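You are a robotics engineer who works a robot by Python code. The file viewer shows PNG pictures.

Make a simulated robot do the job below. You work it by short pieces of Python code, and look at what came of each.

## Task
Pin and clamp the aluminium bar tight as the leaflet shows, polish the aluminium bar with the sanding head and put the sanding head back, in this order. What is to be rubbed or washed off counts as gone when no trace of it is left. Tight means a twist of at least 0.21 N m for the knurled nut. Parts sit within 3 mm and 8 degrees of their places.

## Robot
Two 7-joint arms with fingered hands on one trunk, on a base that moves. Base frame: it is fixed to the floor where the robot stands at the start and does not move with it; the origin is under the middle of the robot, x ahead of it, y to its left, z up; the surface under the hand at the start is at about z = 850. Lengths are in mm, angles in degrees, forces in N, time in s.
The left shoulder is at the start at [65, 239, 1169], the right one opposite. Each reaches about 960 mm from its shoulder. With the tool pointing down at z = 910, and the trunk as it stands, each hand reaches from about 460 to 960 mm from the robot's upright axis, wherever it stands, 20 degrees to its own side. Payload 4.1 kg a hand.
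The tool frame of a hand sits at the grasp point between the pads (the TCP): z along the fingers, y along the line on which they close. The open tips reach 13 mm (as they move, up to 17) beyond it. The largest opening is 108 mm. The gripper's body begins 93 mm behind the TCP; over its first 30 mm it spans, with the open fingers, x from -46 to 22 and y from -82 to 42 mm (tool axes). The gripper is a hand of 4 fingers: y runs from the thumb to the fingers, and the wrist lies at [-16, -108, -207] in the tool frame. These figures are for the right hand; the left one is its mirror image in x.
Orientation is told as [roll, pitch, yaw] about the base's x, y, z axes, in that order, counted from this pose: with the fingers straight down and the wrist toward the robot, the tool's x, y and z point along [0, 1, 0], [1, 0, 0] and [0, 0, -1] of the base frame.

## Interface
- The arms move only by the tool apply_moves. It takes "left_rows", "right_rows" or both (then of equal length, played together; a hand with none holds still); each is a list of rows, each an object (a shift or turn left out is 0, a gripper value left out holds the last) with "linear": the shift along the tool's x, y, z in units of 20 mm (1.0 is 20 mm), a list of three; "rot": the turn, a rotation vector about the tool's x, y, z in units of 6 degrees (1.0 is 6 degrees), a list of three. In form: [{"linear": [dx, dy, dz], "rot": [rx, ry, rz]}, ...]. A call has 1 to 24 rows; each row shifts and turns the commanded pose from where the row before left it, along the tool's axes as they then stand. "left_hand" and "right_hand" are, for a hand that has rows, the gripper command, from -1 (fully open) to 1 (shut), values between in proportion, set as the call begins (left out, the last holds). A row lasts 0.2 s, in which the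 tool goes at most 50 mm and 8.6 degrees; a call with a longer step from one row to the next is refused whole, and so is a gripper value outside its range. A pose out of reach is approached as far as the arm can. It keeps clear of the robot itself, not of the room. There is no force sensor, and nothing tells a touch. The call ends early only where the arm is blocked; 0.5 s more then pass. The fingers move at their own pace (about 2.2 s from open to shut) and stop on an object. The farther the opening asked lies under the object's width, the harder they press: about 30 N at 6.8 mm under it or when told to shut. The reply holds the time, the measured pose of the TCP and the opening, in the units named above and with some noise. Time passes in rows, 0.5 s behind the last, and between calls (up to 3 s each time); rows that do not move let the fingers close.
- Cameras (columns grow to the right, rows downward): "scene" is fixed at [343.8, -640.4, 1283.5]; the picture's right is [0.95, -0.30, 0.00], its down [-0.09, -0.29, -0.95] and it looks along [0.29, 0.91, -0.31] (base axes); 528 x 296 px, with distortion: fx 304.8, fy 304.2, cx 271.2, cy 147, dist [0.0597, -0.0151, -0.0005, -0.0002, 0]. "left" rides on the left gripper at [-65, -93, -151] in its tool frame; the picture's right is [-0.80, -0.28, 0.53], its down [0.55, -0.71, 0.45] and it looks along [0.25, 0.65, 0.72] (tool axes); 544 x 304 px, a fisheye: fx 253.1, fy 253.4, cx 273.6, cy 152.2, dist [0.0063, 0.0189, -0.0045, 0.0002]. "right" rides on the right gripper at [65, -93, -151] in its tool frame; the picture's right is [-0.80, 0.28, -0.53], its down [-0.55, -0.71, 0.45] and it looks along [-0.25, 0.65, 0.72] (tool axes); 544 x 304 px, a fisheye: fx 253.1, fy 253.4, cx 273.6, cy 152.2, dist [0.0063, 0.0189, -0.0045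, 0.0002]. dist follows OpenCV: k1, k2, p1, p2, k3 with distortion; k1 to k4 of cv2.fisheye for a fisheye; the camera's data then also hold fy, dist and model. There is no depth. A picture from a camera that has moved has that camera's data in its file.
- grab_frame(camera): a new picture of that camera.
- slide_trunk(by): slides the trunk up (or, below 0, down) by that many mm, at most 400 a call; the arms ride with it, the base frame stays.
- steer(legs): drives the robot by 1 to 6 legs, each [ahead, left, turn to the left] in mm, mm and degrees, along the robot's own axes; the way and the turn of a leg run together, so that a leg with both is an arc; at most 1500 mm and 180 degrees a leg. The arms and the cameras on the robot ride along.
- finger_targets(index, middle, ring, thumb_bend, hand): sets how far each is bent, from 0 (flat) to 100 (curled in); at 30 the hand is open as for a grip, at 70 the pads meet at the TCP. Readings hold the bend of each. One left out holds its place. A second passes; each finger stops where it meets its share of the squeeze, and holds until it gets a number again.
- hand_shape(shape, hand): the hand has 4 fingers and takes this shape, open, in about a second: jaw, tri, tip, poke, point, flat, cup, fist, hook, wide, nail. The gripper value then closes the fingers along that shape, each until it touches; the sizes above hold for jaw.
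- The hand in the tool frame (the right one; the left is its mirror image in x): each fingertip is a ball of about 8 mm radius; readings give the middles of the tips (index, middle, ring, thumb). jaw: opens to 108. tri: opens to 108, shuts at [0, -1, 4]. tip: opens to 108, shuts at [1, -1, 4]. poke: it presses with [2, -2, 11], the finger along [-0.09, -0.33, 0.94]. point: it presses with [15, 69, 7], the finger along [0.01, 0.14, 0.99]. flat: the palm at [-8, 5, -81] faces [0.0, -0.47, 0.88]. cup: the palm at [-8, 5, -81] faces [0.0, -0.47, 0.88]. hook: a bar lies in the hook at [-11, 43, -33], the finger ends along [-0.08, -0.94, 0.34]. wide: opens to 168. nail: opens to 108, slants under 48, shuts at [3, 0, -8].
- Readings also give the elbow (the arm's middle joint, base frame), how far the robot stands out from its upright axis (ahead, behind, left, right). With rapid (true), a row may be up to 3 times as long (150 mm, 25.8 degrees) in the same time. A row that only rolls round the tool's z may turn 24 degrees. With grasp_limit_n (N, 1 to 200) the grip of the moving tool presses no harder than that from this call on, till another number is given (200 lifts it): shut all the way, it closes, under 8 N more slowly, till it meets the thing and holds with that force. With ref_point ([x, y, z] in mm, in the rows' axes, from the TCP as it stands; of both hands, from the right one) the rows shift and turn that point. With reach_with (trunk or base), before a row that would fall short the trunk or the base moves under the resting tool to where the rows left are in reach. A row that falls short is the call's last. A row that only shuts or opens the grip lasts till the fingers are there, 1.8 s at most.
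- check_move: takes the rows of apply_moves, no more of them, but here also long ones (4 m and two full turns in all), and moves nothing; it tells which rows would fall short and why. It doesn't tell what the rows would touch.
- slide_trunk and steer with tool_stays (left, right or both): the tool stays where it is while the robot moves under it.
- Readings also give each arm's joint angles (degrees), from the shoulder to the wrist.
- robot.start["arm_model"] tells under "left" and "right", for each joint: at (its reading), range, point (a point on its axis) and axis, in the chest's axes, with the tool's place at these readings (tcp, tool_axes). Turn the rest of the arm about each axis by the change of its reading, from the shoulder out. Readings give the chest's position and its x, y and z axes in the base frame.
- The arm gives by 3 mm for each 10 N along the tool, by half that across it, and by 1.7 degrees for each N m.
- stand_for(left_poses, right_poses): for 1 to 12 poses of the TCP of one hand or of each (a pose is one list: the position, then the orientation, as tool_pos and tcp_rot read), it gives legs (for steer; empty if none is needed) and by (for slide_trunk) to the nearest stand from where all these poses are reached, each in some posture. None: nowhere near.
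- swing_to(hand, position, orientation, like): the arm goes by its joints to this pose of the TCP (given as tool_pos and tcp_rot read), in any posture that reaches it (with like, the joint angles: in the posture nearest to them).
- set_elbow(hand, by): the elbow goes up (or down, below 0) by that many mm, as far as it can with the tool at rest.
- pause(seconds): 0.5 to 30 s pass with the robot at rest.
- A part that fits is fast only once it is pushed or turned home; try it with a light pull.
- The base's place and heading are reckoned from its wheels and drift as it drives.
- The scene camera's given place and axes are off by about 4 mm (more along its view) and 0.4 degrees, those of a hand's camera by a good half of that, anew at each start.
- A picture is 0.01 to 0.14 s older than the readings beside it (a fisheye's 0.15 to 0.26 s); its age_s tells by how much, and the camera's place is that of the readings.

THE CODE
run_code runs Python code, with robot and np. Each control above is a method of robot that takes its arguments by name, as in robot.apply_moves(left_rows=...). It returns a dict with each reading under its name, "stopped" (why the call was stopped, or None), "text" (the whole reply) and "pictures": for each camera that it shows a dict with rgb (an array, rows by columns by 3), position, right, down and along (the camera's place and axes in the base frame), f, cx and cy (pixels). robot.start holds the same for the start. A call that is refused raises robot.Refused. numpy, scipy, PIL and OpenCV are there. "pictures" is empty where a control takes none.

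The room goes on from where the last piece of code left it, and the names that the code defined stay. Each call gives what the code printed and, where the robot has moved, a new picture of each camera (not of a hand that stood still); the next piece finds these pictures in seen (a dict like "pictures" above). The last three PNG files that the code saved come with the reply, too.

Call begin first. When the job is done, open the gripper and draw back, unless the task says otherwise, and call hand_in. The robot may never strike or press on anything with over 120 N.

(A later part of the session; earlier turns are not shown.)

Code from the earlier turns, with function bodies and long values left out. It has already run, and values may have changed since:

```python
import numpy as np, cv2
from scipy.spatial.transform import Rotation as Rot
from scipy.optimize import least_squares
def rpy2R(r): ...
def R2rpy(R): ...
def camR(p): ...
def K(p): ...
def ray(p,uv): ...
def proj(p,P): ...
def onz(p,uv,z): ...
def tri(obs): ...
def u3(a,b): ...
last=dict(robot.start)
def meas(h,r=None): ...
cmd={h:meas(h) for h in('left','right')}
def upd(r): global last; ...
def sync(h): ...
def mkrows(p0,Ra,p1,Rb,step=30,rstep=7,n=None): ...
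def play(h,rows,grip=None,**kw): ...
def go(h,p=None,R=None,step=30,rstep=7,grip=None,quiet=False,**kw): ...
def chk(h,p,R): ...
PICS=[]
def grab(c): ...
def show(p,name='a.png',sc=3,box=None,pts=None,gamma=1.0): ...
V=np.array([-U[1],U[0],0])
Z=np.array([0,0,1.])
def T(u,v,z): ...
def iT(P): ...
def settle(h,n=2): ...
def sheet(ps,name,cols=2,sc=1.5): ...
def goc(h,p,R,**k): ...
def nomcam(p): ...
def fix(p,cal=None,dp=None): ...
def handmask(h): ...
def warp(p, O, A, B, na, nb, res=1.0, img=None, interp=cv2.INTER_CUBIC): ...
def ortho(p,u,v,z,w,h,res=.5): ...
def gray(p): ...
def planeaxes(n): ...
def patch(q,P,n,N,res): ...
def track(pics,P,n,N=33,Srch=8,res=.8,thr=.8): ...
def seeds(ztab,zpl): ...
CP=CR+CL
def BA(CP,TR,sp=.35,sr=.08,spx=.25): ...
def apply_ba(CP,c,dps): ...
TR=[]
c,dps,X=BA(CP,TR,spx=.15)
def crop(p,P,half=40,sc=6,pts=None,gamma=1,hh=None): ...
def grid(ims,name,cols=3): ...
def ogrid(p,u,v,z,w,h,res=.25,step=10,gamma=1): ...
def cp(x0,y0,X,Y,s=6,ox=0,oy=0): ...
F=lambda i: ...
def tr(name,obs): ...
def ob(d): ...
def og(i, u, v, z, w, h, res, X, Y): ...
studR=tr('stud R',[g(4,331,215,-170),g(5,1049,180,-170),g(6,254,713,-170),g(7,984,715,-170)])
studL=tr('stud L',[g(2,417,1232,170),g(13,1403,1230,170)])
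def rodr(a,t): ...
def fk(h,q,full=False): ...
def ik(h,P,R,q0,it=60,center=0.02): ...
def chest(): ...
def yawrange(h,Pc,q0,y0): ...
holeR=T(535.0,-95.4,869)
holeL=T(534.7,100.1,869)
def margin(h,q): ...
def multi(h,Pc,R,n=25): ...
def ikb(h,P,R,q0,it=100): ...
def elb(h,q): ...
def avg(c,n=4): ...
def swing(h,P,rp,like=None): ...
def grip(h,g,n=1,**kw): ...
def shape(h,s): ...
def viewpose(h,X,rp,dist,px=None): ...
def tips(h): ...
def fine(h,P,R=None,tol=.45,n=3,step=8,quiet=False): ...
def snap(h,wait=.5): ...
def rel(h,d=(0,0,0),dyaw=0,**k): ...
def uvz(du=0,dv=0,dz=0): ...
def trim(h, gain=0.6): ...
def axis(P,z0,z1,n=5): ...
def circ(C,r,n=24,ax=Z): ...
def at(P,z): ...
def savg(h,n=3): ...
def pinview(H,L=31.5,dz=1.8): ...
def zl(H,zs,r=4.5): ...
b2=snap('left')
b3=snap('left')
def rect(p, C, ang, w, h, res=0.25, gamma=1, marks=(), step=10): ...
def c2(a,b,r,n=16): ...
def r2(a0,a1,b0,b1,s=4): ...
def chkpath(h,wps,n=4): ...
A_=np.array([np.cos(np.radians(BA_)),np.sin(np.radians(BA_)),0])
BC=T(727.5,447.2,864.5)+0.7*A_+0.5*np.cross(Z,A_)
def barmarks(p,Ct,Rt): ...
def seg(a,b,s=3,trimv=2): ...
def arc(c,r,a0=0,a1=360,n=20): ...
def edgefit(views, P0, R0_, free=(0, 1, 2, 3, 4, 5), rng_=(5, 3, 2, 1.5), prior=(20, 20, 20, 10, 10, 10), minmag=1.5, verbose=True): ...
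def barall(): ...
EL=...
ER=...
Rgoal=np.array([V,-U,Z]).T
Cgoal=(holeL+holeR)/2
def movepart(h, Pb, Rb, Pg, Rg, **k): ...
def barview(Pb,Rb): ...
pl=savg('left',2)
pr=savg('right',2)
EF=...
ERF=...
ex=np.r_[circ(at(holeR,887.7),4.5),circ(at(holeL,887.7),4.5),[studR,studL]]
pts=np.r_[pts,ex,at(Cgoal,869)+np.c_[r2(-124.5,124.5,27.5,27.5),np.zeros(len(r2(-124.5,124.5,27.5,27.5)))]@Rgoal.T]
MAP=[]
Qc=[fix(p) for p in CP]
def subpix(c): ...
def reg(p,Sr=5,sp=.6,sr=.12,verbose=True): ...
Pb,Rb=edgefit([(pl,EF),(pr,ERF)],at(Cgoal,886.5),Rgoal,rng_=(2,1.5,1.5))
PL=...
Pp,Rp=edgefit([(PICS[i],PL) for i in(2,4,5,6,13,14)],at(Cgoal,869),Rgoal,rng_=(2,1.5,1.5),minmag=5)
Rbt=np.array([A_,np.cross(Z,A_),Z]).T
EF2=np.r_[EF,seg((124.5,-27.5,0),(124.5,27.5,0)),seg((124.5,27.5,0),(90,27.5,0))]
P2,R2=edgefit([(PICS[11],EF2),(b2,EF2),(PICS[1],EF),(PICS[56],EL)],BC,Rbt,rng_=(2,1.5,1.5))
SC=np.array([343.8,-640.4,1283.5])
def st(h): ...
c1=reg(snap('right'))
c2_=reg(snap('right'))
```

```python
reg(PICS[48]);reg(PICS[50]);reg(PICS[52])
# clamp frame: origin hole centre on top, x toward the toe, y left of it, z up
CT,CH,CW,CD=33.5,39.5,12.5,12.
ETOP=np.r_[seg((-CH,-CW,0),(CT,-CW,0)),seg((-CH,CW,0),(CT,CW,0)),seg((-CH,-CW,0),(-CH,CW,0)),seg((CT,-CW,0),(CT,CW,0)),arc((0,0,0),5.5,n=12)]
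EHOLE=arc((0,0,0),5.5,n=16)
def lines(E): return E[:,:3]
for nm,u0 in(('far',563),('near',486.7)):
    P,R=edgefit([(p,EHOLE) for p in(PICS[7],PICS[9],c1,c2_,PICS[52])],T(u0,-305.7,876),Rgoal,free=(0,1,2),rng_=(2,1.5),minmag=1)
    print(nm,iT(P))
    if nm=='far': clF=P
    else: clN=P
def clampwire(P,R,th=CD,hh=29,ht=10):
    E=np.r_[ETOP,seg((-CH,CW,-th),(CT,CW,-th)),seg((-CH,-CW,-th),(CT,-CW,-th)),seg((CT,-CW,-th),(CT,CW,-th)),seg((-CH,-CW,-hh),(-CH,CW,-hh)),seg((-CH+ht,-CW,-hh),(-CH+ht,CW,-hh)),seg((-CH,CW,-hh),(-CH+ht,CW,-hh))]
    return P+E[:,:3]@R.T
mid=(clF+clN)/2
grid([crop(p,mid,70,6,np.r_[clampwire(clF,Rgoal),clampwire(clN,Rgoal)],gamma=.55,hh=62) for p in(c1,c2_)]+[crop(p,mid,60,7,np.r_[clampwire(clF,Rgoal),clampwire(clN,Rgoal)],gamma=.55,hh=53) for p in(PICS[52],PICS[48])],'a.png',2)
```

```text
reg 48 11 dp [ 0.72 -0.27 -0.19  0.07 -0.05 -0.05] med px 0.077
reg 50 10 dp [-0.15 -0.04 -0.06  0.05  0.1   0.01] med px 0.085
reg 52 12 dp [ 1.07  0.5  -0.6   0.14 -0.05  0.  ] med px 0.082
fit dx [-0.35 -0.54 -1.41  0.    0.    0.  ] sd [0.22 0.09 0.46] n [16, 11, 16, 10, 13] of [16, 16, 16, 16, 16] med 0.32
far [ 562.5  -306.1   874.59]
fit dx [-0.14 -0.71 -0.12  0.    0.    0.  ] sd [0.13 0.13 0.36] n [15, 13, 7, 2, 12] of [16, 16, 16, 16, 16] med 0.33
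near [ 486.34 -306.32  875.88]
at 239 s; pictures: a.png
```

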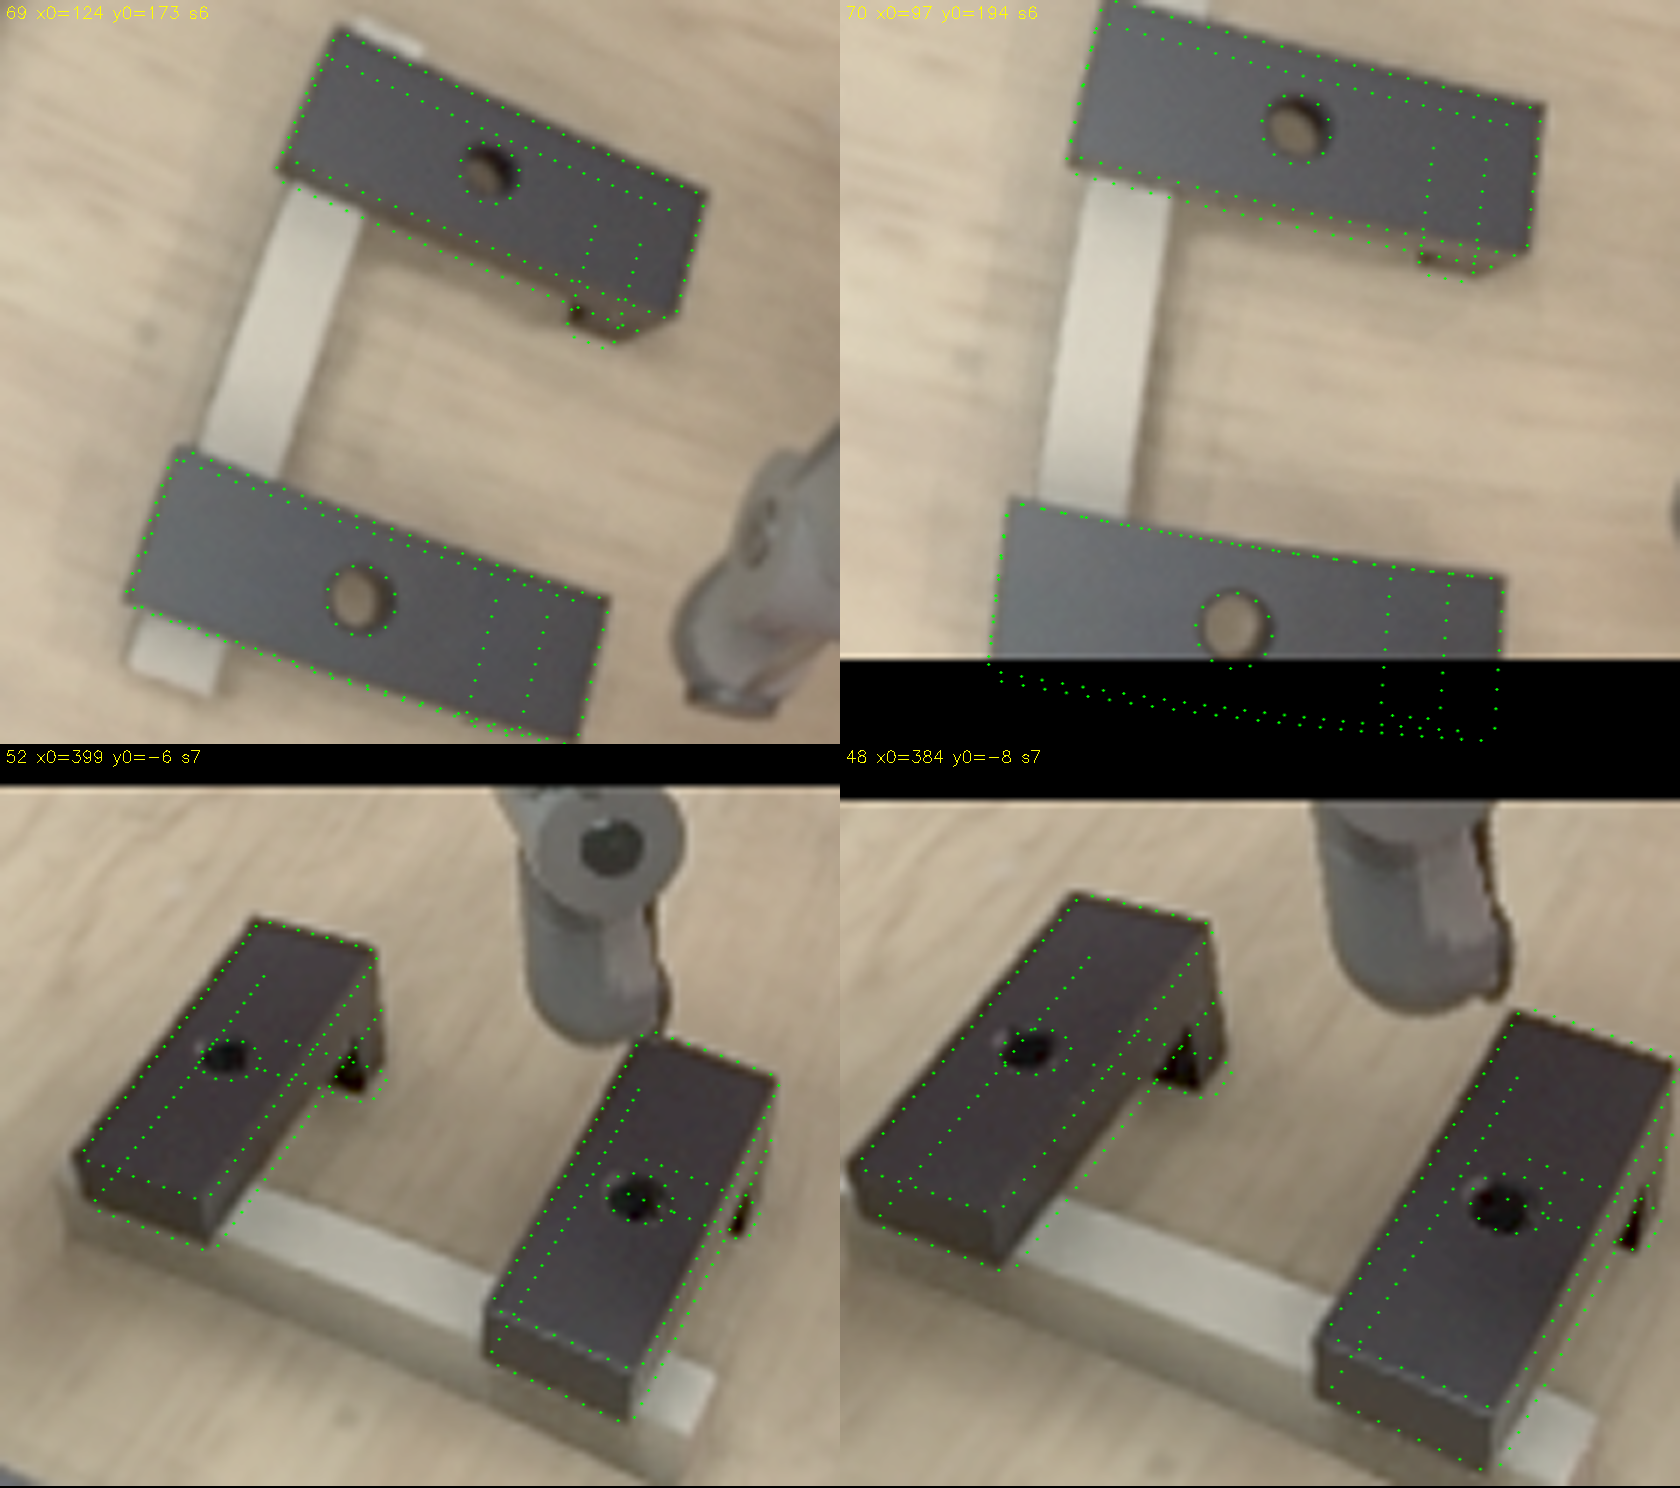

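```python
clF=T(562.5,-306.0,876);clN=T(486.4,-306.2,876)
for nm,P in(('near',clN),('far',clF)):
    print(nm)
    C,CA=chest()
    for q in multi('right',P-C,rpy2R([0,0,-161.3]),20)[:5]:
        print('    ',q.round(),round(margin('right',q)),elb('right',q).round())
print(chkpath('right',[(at(clN,980),[0,0,-30]),(at(clN,980),[0,0,-100]),(at(clN,980),[0,0,-161.3]),(at(clN,875),[0,0,-161.3])],6))
print(chkpath('right',[(at(clN,980),[0,0,40]),(at(clN,980),[0,0,120]),(at(clN,980),[0,0,198.7]),(at(clN,875),[0,0,198.7])],6))
```

```text
near
     [  74.   25. -104.   53.  -66.   91.   18.] 24 [ 459. -293. 1248.]
     [  73.   28.  -92.   77.  108.  -93. -138.] 22 [ 456. -308. 1248.]
far
     [  74.   13.  -90.   44.  106. -100. -154.] 15 [ 456. -210. 1229.]
     [ 72.   7. -91.  11. -80. 104.  -2.] 9 [ 444. -179. 1205.]
     [ 82. -17. 119.  44.  69.  98. -31.] 6 [ 421.  -73. 1235.]
     [ 65. -18.  68.  44. 108. 115. -32.] 0 [ 395.  -90. 1162.]
every row is in reach
right fingertips at the last pose, as now bent (base frame): [[504.0, -163.0, 872.0], [497.0, -145.0, 872.0], [491.0, -128.0, 875.0], [615.0, -109.0, 874.0]]
right hand would fall short: row 14, 15, 16, 17, 18, 19, 20, 21, 22, 23, 24 (row 14: joint 3, 5 at its end (1 is at the shoulder); short by 2.0 mm and 14.0 degrees; another posture of the arm reaches the last pose; with reach_with the robot looks for a place from which the rows are in reach)
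right fingertips at the last pose, as now bent (base frame): [[504.0, -163.0, 872.0], [497.0, -145.0, 872.0], [491.0, -128.0, 875.0], [615.0, -109.0, 874.0]]
at 239 s; pictures: scene
```

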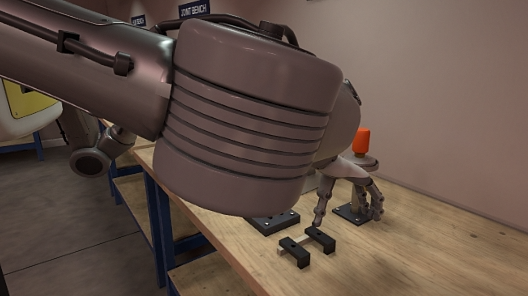

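```python
shape('right','tri')
RP=rpy2R([0,0,18.7]);Gp=at(clF-7*V,875.3)
go('right',at(Gp,935),RP,grip=.12,grasp_limit_n=15);trim('right');go('right',at(Gp,900),RP,step=12);trim('right',.5);go('right',Gp,RP,step=5);st('right')
p=snap('right');print(iT(p['tool'][0]-Gp),last['right_fingertips'])
pl=snap('left',0)
grid([crop(p,clF,70,6,np.r_[clampwire(clF,Rgoal,10,27.5),tips('right')],gamma=.55,hh=62)],'a.png',1)
```

```text
right tri w 105.4 [[9.4, 61.4, 4.0], [-9.6, 61.9, 4.9], [-27.3, -7.9, -53.7], [-6.9, -61.4, 2.4]]
right t 240.6 at [ 634.1 -117.3  935.8] rpy [-0.5 -0.1 18.4] err [ 0.94 -1.17  0.8 ] [-0.44 -0.25 -0.3 ] w 56.3
right t 241.6 at [ 631.3 -115.9  899. ] rpy [ 0.2  0.2 18.7] err [-1.86  0.23 -1.  ] [ 0.13  0.25 -0.  ] w 48.1
right t 243.1 at [ 635.  -115.9  875.2] rpy [ 0.2  0.1 18.6] err [ 1.84  0.23 -0.1 ] [ 0.16  0.16 -0.1 ] w 48.2
right [54.9, 45.1, -70.8, 90.5, -139.7, 49.6, -129.1] elbow [382.8, -437.3, 1202.5] to cam 222 chest z 1332.2
[ 2.07  0.21 -0.06] [[9.5, 32.2, 3.8], [-10.5, 32.1, 4.0], [-26.8, -8.4, -58.7], [-2.5, -32.4, 3.6]]
at 244 s; pictures: scene, right, a.png
```

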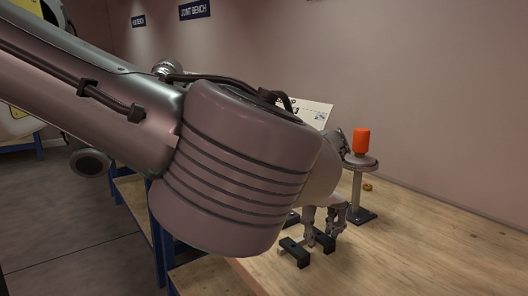

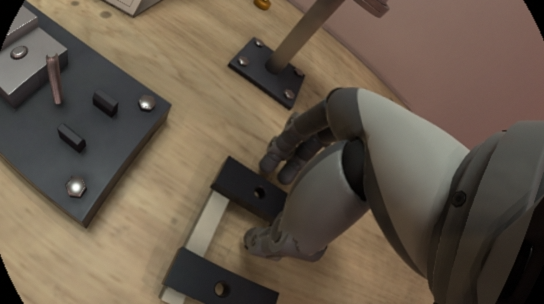

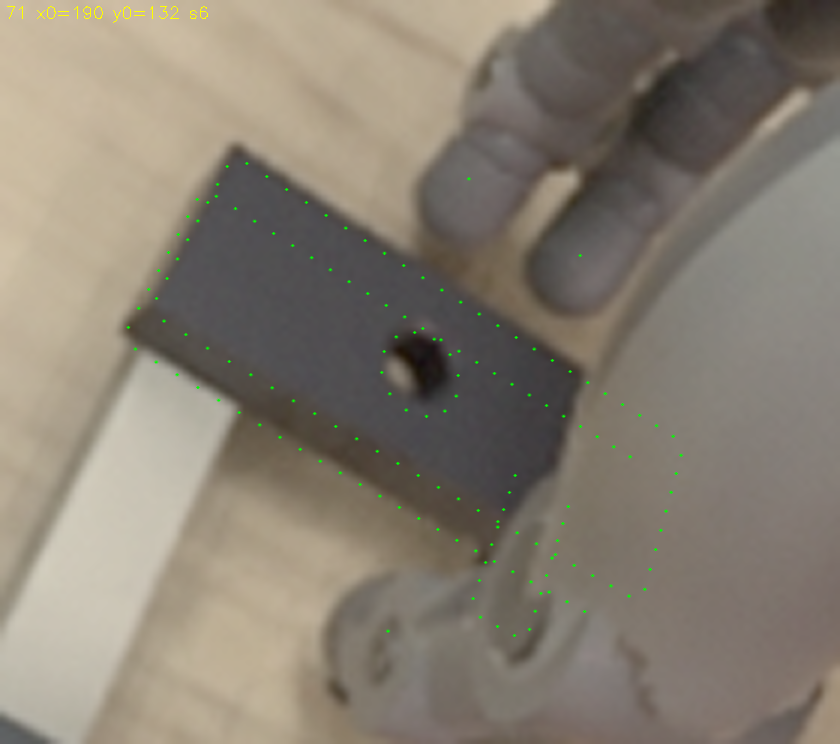

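```python
rel('right',uvz(-1,0,0));grip('right',1,grasp_limit_n=15);grip('right',1,n=3)
k0=snap('right')
rel('right',(0,0,12),step=3);rel('right',(0,0,30),step=8);k1=snap('right');print(last['right_fingertips'])
ECL=np.r_[seg((5,-CW,0),(CT,-CW,0),2),seg((-3,CW,0),(CT,CW,0),2),seg((CT,-CW,0),(CT,CW,0),2),arc((0,0,0),5.,n=14),seg((10,CW,-10),(CT,CW,-10),2)]
P,R=k0['tool'];Ct=R.T@(clF-P);Rt=R.T@Rgoal
grid([crop(q,q['tool'][0],55,7,clampwire(q['tool'][0]+q['tool'][1]@Ct,q['tool'][1]@Rt,10,27.5),gamma=.55) for q in(k0,k1)],'a.png',2)
```

```text
right t 244.0 at [ 634.9 -116.3  875.3] rpy [ 0.2  0.1 18.7] err [2.69 0.15 0.  ] [ 0.16  0.16 -0.  ] w 48.2
right g 1 w 21.1 bend [62.0, 62.0, 99.0, 62.0] tips [[8.8, 17.7, 3.5], [-10.3, 18.0, 3.6], [-27.1, -7.2, -65.3], [-1.1, -19.4, 3.0]] pos [634.9, -116.2, 875.3]
right g 1 w 20.9 bend [62.0, 62.0, 100.0, 62.0] tips [[8.8, 17.7, 3.5], [-9.3, 18.4, 4.1], [-27.4, -3.6, -70.8], [-1.1, -19.4, 3.0]] pos [634.9, -116.3, 875.3]
right t 249.0 at [ 633.3 -115.7  889. ] rpy [ 0.1  0.1 18.6] err [1.09 0.75 1.7 ] [ 0.06  0.13 -0.1 ] w 21.1
right t 250.3 at [ 632.6 -115.4  918.4] rpy [ 0.1  0.1 18.7] err [0.39 1.05 1.1 ] [ 0.06  0.13 -0.  ] w 21.0
[[8.8, 17.7, 3.5], [-9.3, 18.4, 4.1], [-27.4, -3.6, -70.8], [-1.1, -19.4, 3.0]]
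at 251 s; pictures: scene, right, a.png
```

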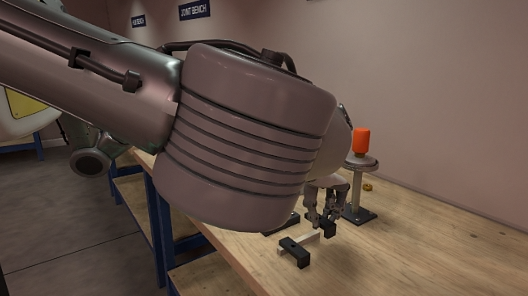

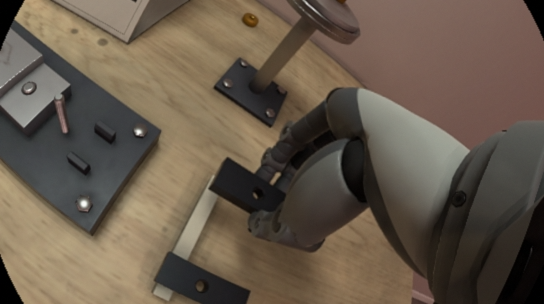

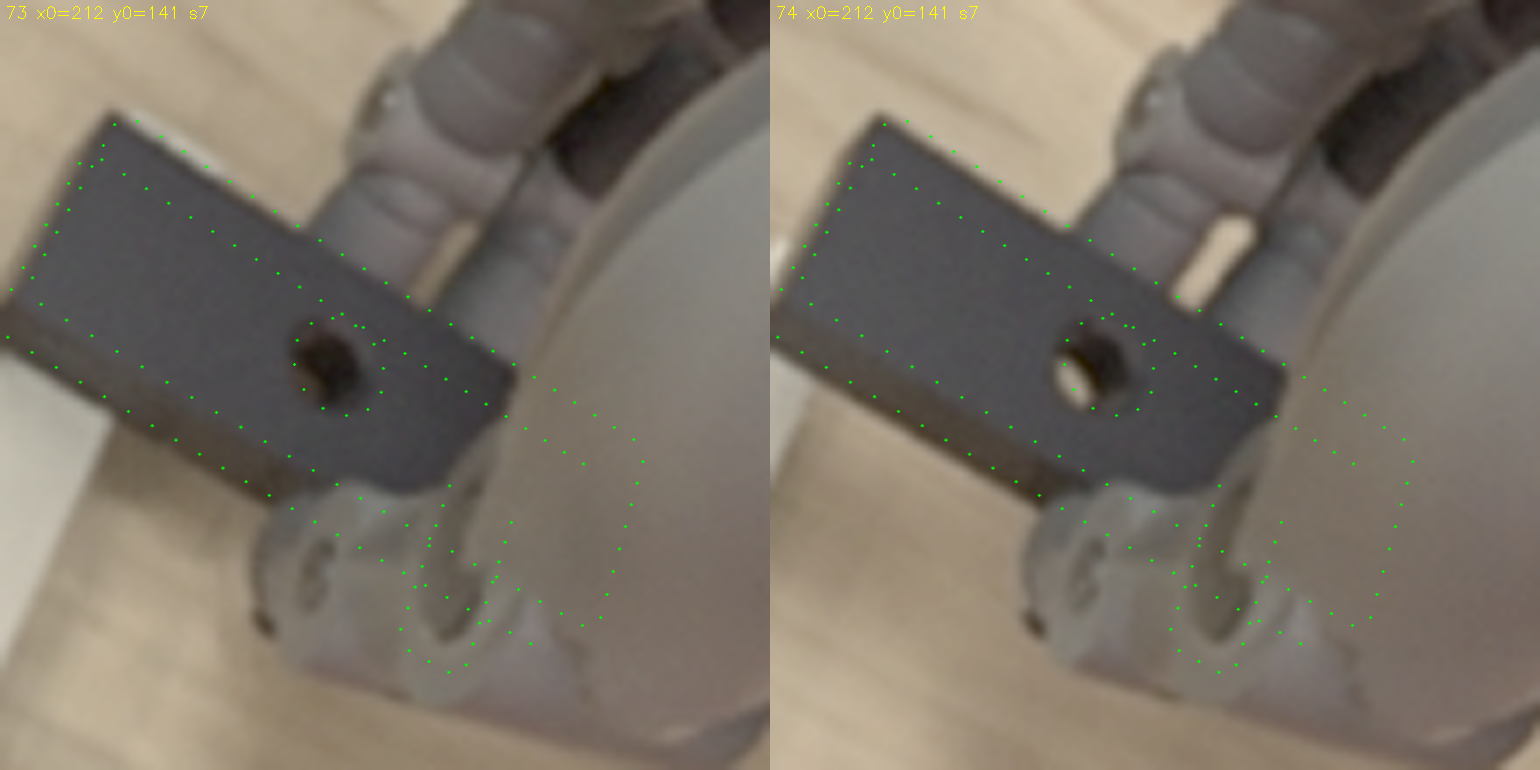

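```python
def partpose(h,Ct,Rt,tool=None):
    P,R=tool or cmd[h];return P+R@Ct,R@Rt
def putpart(h,Ct,Rt,Pg,Rg,**k):
    R=Rg@Rt.T;return go(h,np.array(Pg)-R@Ct,R,**k)
P,R=k1['tool'];Pc,Rc=edgefit([(k1,ECL)],P+R@Ct,R@Rt,free=(0,1,5),rng_=(3,2,1.5),minmag=1);Ct=R.T@(Pc-P);Rt=R.T@Rc;print(Ct)
rel('right',(0,0,50));putpart('right',Ct,Rt,at(studR,968),Rgoal,step=20);trim('right');putpart('right',Ct,Rt,at(studR,932),Rgoal,step=10);st('right')
goc('left',T(535,25,975),[-10,-15,-8]);st('left')
def clampview(Rg,S,h='right',w='left',EW=None):
    global Ct,Rt
    a=reg(savg(h,2));b=reg(savg(w,2))
    P,R=a['tool'];P=P+a['dp'][:3];R=Rot.from_rotvec(np.radians(a['dp'][3:])).as_matrix()@R
    Pc,Rc=P+R@Ct,R@Rt
    if EW is not None: Pc,Rc=edgefit([(a,ECL),(b,EW)],Pc,Rc,rng_=(2.5,2,1.5),minmag=1)
    print('clamp',iT(Pc),'off stud',iT(Pc-S),'axes',iT(Rc.T).round(3).tolist(),'tool',iT(P))
    pts=np.r_[clampwire(Pc,Rc,10,27.5),axis(S,869.5,914.5,6)]
    grid([crop(a,Pc-8*Z,55,7,pts,gamma=.55),crop(b,Pc-15*Z,48,8,pts,gamma=.55),crop(a,Pc-8*Z,55,7,None,gamma=.55),crop(b,Pc-15*Z,48,8,None,gamma=.55)],'a.png',2)
    return Pc,Rc,(P,R)
Pc,Rc,tl=clampview(Rgoal,studR)
```

```text
fit dx [-1.84  1.88  0.    0.    0.    0.32] sd [0.09 0.08 0.31] n [64] of [65] med 0.42
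[ 9.16 -2.37 -0.85]
right t 251.7 at [ 633.2 -118.8  968.1] rpy [ 0.1  0.1 18.6] err [ 0.99 -2.35  0.8 ] [ 0.06  0.13 -0.1 ] w 21.1
right t 254.2 at [558.5  28.8 967.7] rpy [ 0.1  0.1 18.6] err [0.91 0.66 0.59] [-0.09 -0.03  0.29] w 21.0
right t 255.6 at [557.7  27.3 932.2] rpy [ 0.5  0.  18.2] err [ 0.11 -0.84  1.09] [ 0.32  0.   -0.11] w 21.3
right [61.1, 31.6, -71.4, 102.5, -147.0, 71.8, -111.7] elbow [424.3, -352.3, 1200.6] to cam 310 chest z 1334.2
left t 257.1 at [498.3 196.5 976.6] rpy [ -9.9 -14.9  -8.1] err [-0.44  1.29  1.6 ] [ 0.11  0.09 -0.07] w 87.5
left [-4.4, 13.4, -15.9, 137.2, 9.0, -75.7, 17.8] elbow [70.7, 321.7, 959.6] to cam 1051 chest z 1334.2
reg 75 26 dp [-0.56  0.37 -0.81  0.02 -0.13  0.04] med px 0.101
reg 76 13 dp [ 0.74 -0.44 -0.12  0.07 -0.02  0.09] med px 0.102
clamp [ 534.73 -142.44  932.14] off stud [-0.15  0.5  17.77] axes [[0.002, 1.0, 0.004], [-1.0, 0.002, -0.005], [-0.005, -0.004, 1.0]] tool [ 537.02 -151.61  931.23]
at 258 s; pictures: scene, right, left, a.png
```

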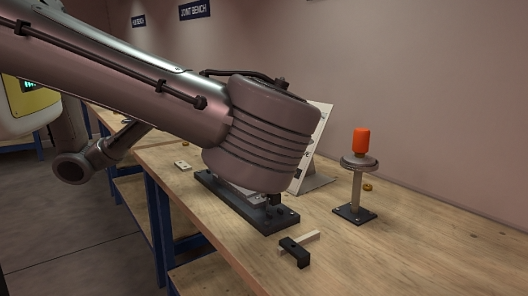

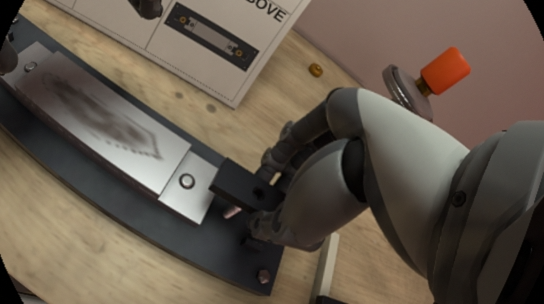

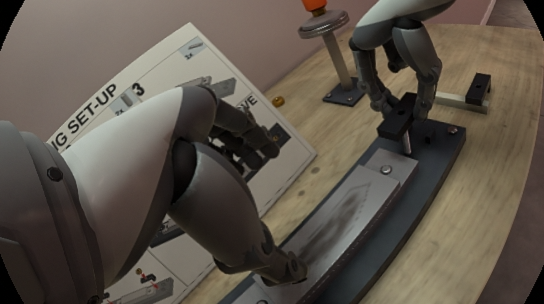

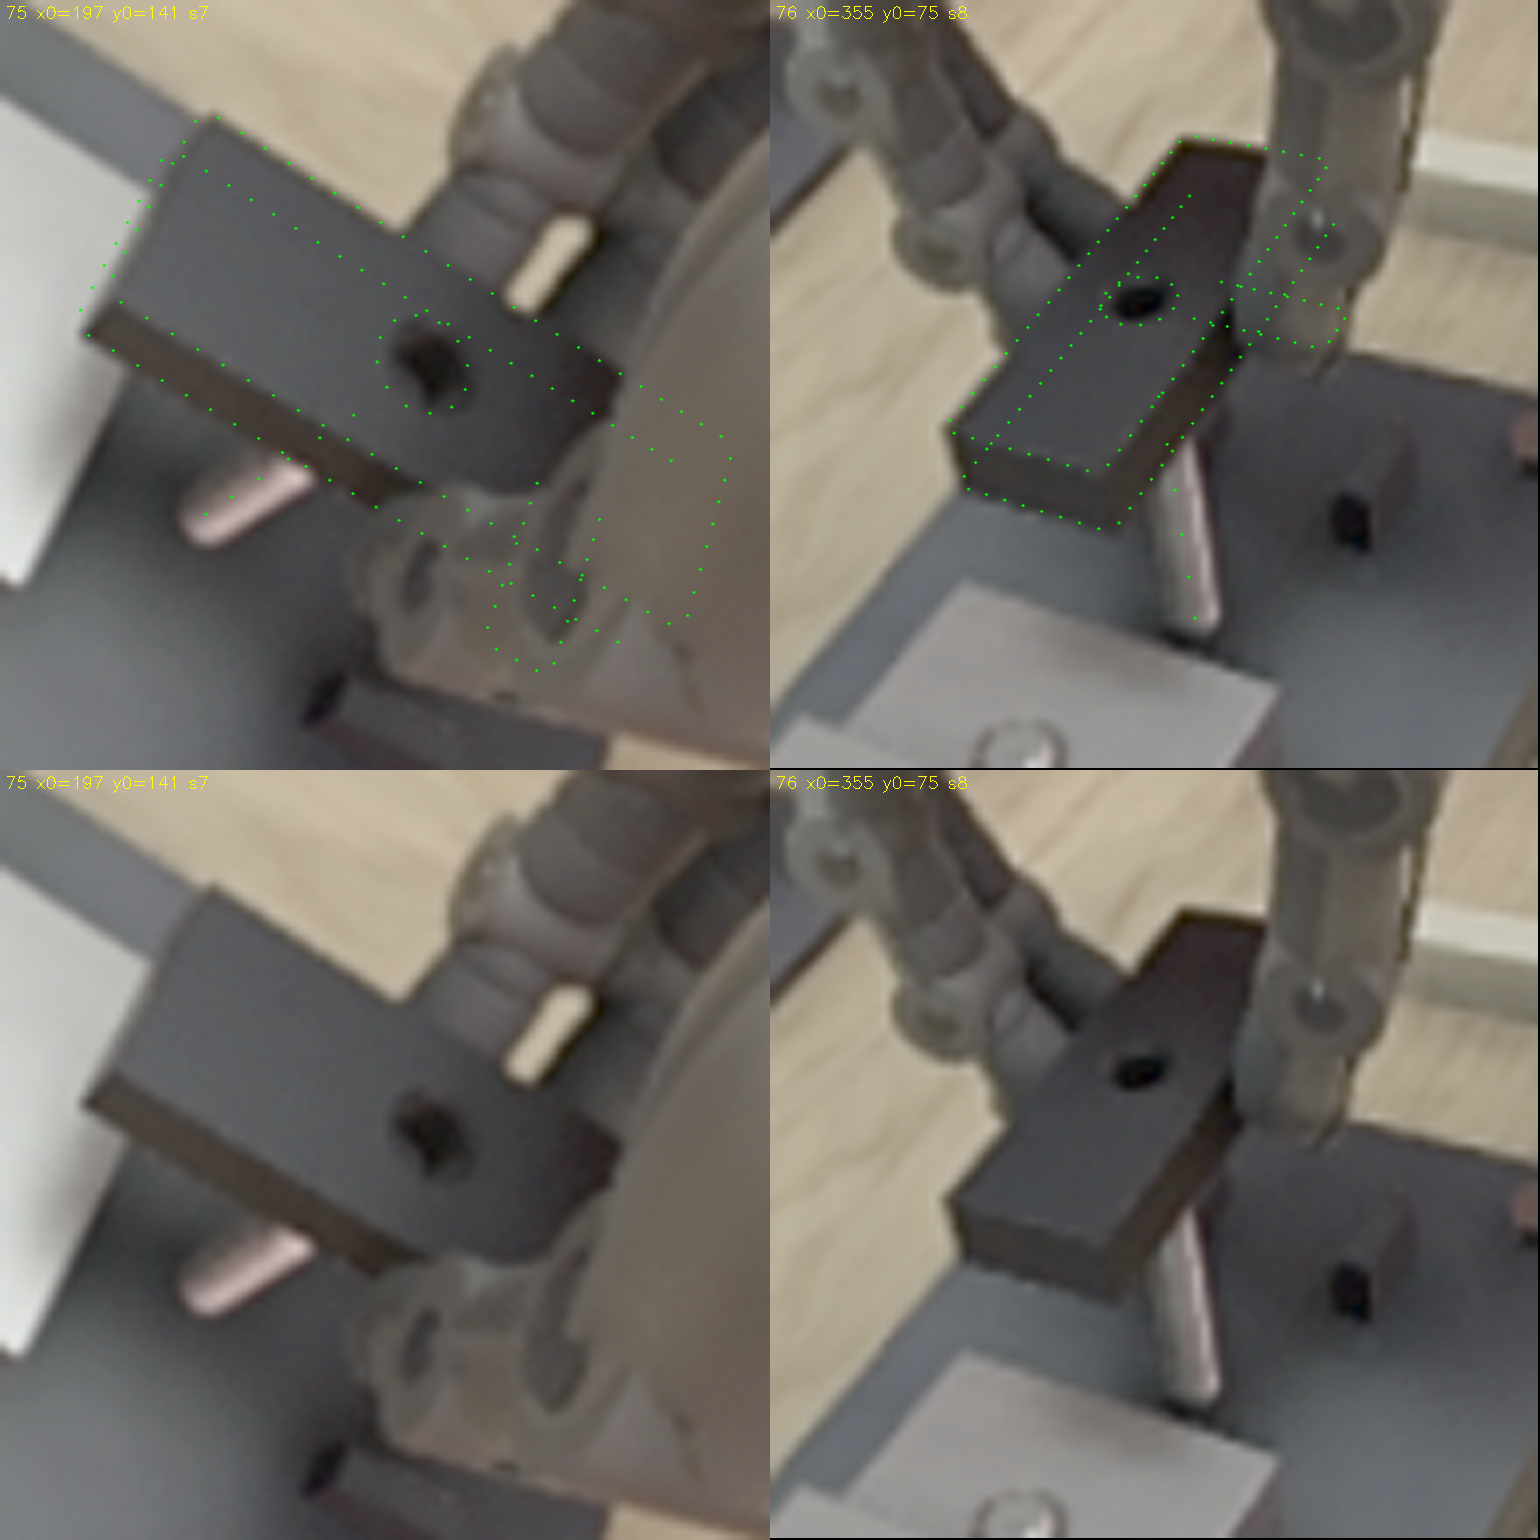

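```python
def descend(h,total,d=2.5,thr=2.6,step=1.3):
    off=[];base=None;done=0
    while done<total-1e-6:
        s=min(d,total-done);rel(h,(0,0,-s),step=step,quiet=True);done+=s
        e=meas(h)[0]-cmd[h][0];off.append(e[2]);print('  z',meas(h)[0][2],'err',e,'w',last[h+'_gripper_width'])
        if e[2]>thr: print('resist');return False
    return True
cmd['right']=tl
descend('right',6,6,step=3) and descend('right',10,2.5)
Pc,Rc,tl=clampview(Rgoal,studR)
```

```text
z 924.4 err [ 0.92 -0.56 -0.83] w 20.8
  z 923.3 err [1.02 0.24 0.57] w 20.8
  z 921.9 err [-0.78 -0.26  1.67] w 21.4
  z 918.9 err [-0.38 -0.06  1.17] w 21.5
  z 916.4 err [-0.08  0.34  1.17] w 22.2
reg 77 25 dp [-0.02 -0.47 -0.17  0.04 -0.17  0.04] med px 0.103
reg 78 11 dp [ 0.86 -0.35 -0.27  0.07 -0.02  0.09] med px 0.104
clamp [ 535.07 -142.25  916.84] off stud [0.19 0.7  2.47] axes [[0.001, 1.0, 0.004], [-1.0, 0.001, -0.006], [-0.006, -0.004, 1.0]] tool [ 537.36 -151.42  915.93]
at 264 s; pictures: scene, right, a.png
```

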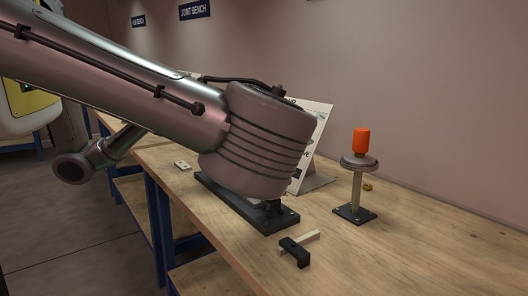

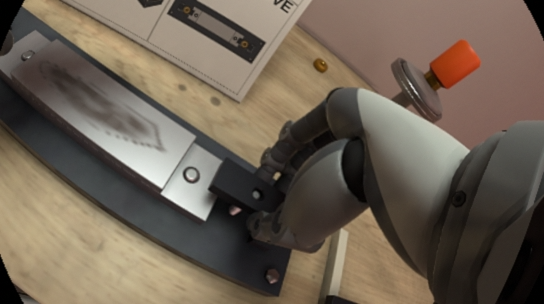

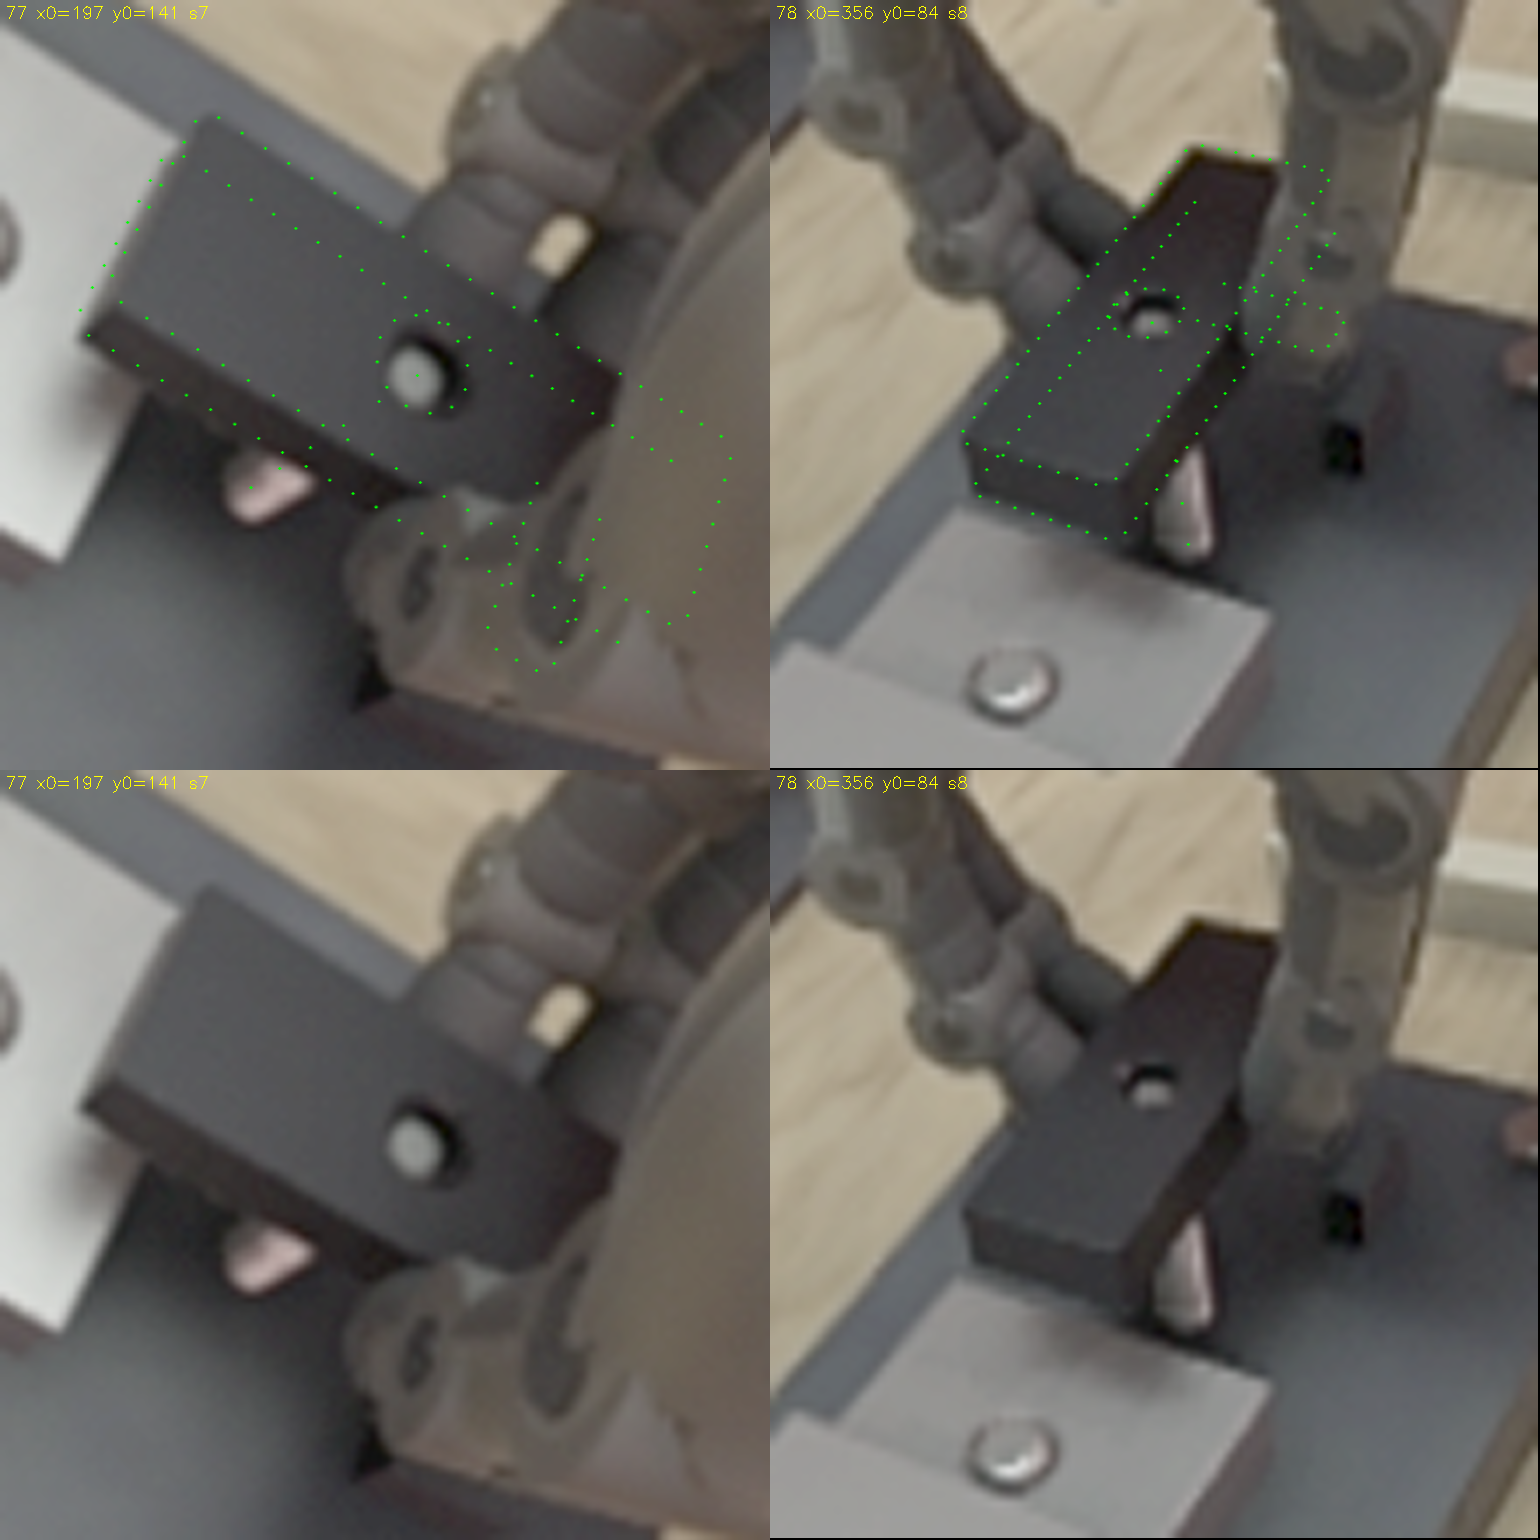

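```python
cmd['right']=tl
descend('right',21,3,step=1.5)
Pc,Rc,tl=clampview(Rgoal,studR)
```

```text
z 912.5 err [-0.04 -0.16 -0.43] w 22.3
  z 910.4 err [0.86 0.04 0.47] w 22.4
  z 907.1 err [ 0.26 -0.66  0.17] w 22.4
  z 905.0 err [-0.44 -1.46  1.07] w 22.1
  z 900.7 err [-0.24 -0.46 -0.23] w 22.3
  z 897.7 err [-0.44 -0.66 -0.23] w 22.5
  z 896.6 err [-0.54 -1.76  1.67] w 22.3
reg 79 22 dp [-0.09  1.3   0.6   0.06 -0.03  0.05] med px 0.089
reg 80 11 dp [ 0.84 -0.34 -0.26  0.07 -0.04  0.08] med px 0.09
clamp [ 534.87 -142.45  898.05] off stud [ -0.     0.49 -16.32] axes [[0.001, 1.0, 0.003], [-1.0, 0.001, -0.003], [-0.003, -0.003, 1.0]] tool [ 537.17 -151.63  897.14]
at 271 s; pictures: scene, right, a.png
```

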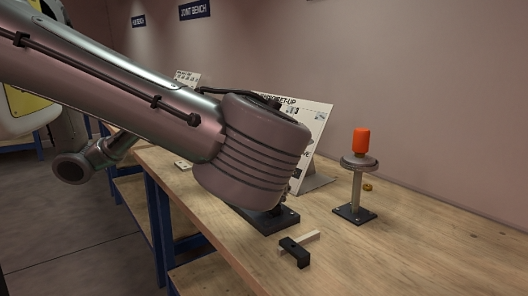

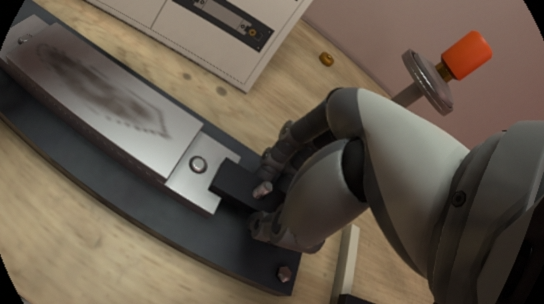

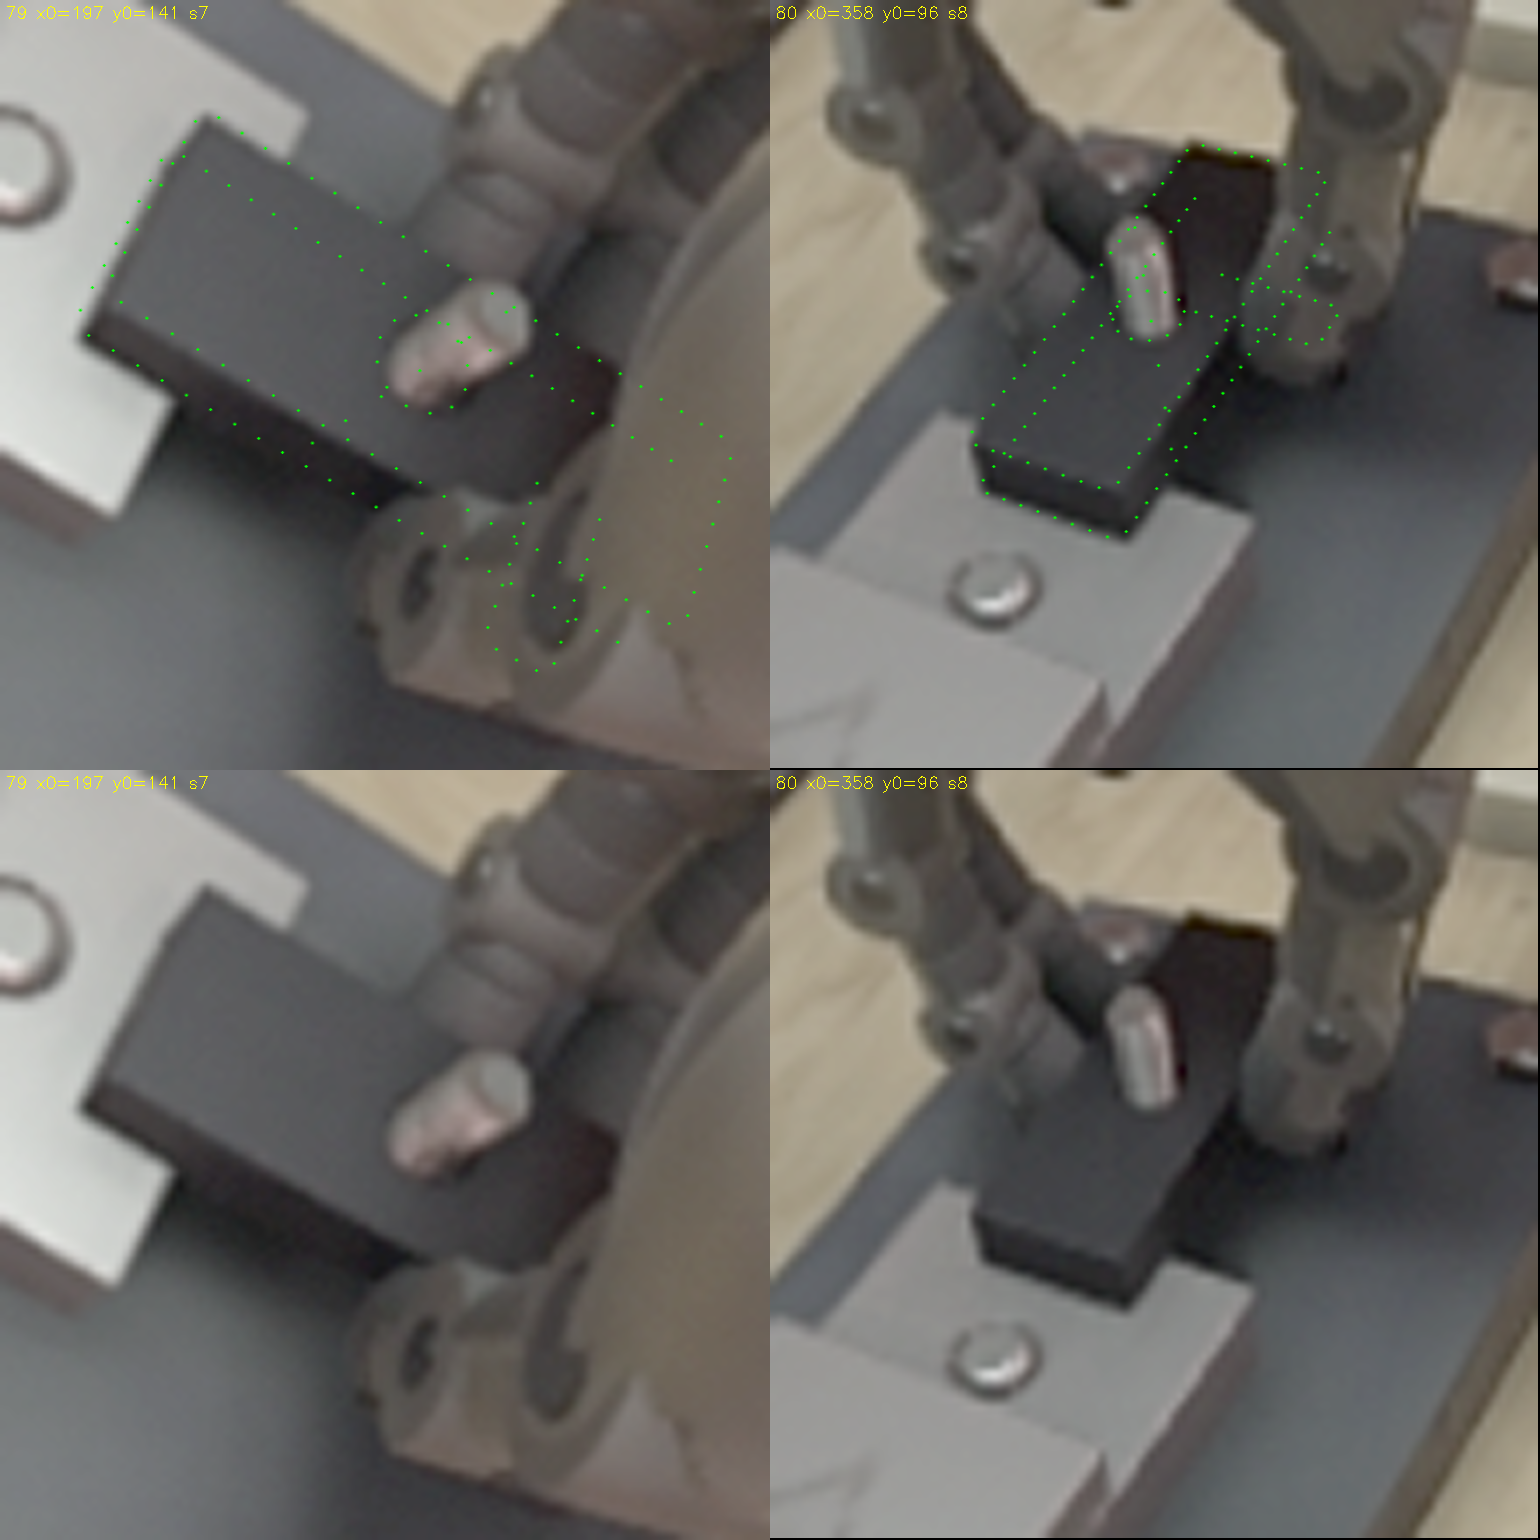

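```python
rel('right',(0,0,1));grip('right',.12);rel('right',(0,0,75),step=12)
k2=reg(snap('right'))
goc('left',T(520,170,1000),[0,0,0])
RN=rpy2R([0,0,-161.3])
for y,v in((-20,-230),(-70,-290),(-120,-306),(-161.3,-312)):
    r=goc('right',T(490,v,975),[0,0,y],rstep=6);st('right')
    if r is None: break
k3=reg(snap('right'))
sheet([k2,k3],'a.png')
```

```text
right t 271.7 at [557.1  27.1 896.8] rpy [ 0.2  0.  18.2] err [-0.44 -1.76  0.87] [-0.29  0.15 -0.04] w 22.5
right g 0.12 w 47.9 bend [52.0, 52.0, 95.0, 52.0] tips [[8.3, 30.4, 4.1], [-9.4, 31.9, 3.7], [-26.8, -6.1, -59.4], [-2.2, -31.7, 3.0]] pos [557.4, 28.5, 896.8]
right t 275.2 at [557.1  29.8 971.9] rpy [ 0.3  0.  18.2] err [-0.44  0.94  0.97] [-0.2   0.18 -0.04] w 48.1
reg 81 39 dp [ 0.02 -0.49 -0.17  0.06 -0.05 -0.03] med px 0.076
left t 277.1 at [ 439.2  327.5 1002. ] rpy [-0.1 -0.2 -0.3] err [ 1.15 -0.24  2.  ] [-0.1 -0.2 -0.3] w 87.5
right t 278.8 at [537.2 -60.7 974.3] rpy [ -0.2   0.2 -20.1] err [-0.67  0.06 -0.7 ] [-0.12  0.26 -0.1 ] w 48.1
right [63.9, 35.8, -70.7, 112.0, -144.7, 100.6, -77.3] elbow [429.5, -369.6, 1226.5] to cam 290 chest z 1334.5
right t 281.0 at [ 557.4 -115.7  974.6] rpy [ -0.4   0.2 -70.2] err [ 0.29  1.89 -0.4 ] [ 0.05  0.44 -0.2 ] w 48.1
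right [82.9, 33.1, -93.4, 93.4, -112.5, 100.1, -30.7] elbow [466.6, -319.4, 1327.0] to cam 346 chest z 1333.4
right t 283.3 at [ 563.  -132.8  977.2] rpy [   0.    -0.4 -120.3] err [ 0.76 -0.05  2.2 ] [-0.35  0.2  -0.3 ] w 48.1
right [82.8, 30.6, -96.3, 73.2, -86.5, 102.8, -1.6] elbow [467.9, -304.3, 1320.6] to cam 360 chest z 1333.4
right t 285.0 at [ 565.2 -137.5  976.5] rpy [   0.2   -0.3 -161.4] err [1.04 0.93 1.5 ] [-0.29  0.22 -0.1 ] w 48.1
right [76.8, 33.1, -90.3, 63.4, -71.8, 102.1, 25.1] elbow [456.4, -335.0, 1288.8] to cam 326 chest z 1333.4
reg 82 too few 0
at 286 s; pictures: scene, right, left, a.png
```

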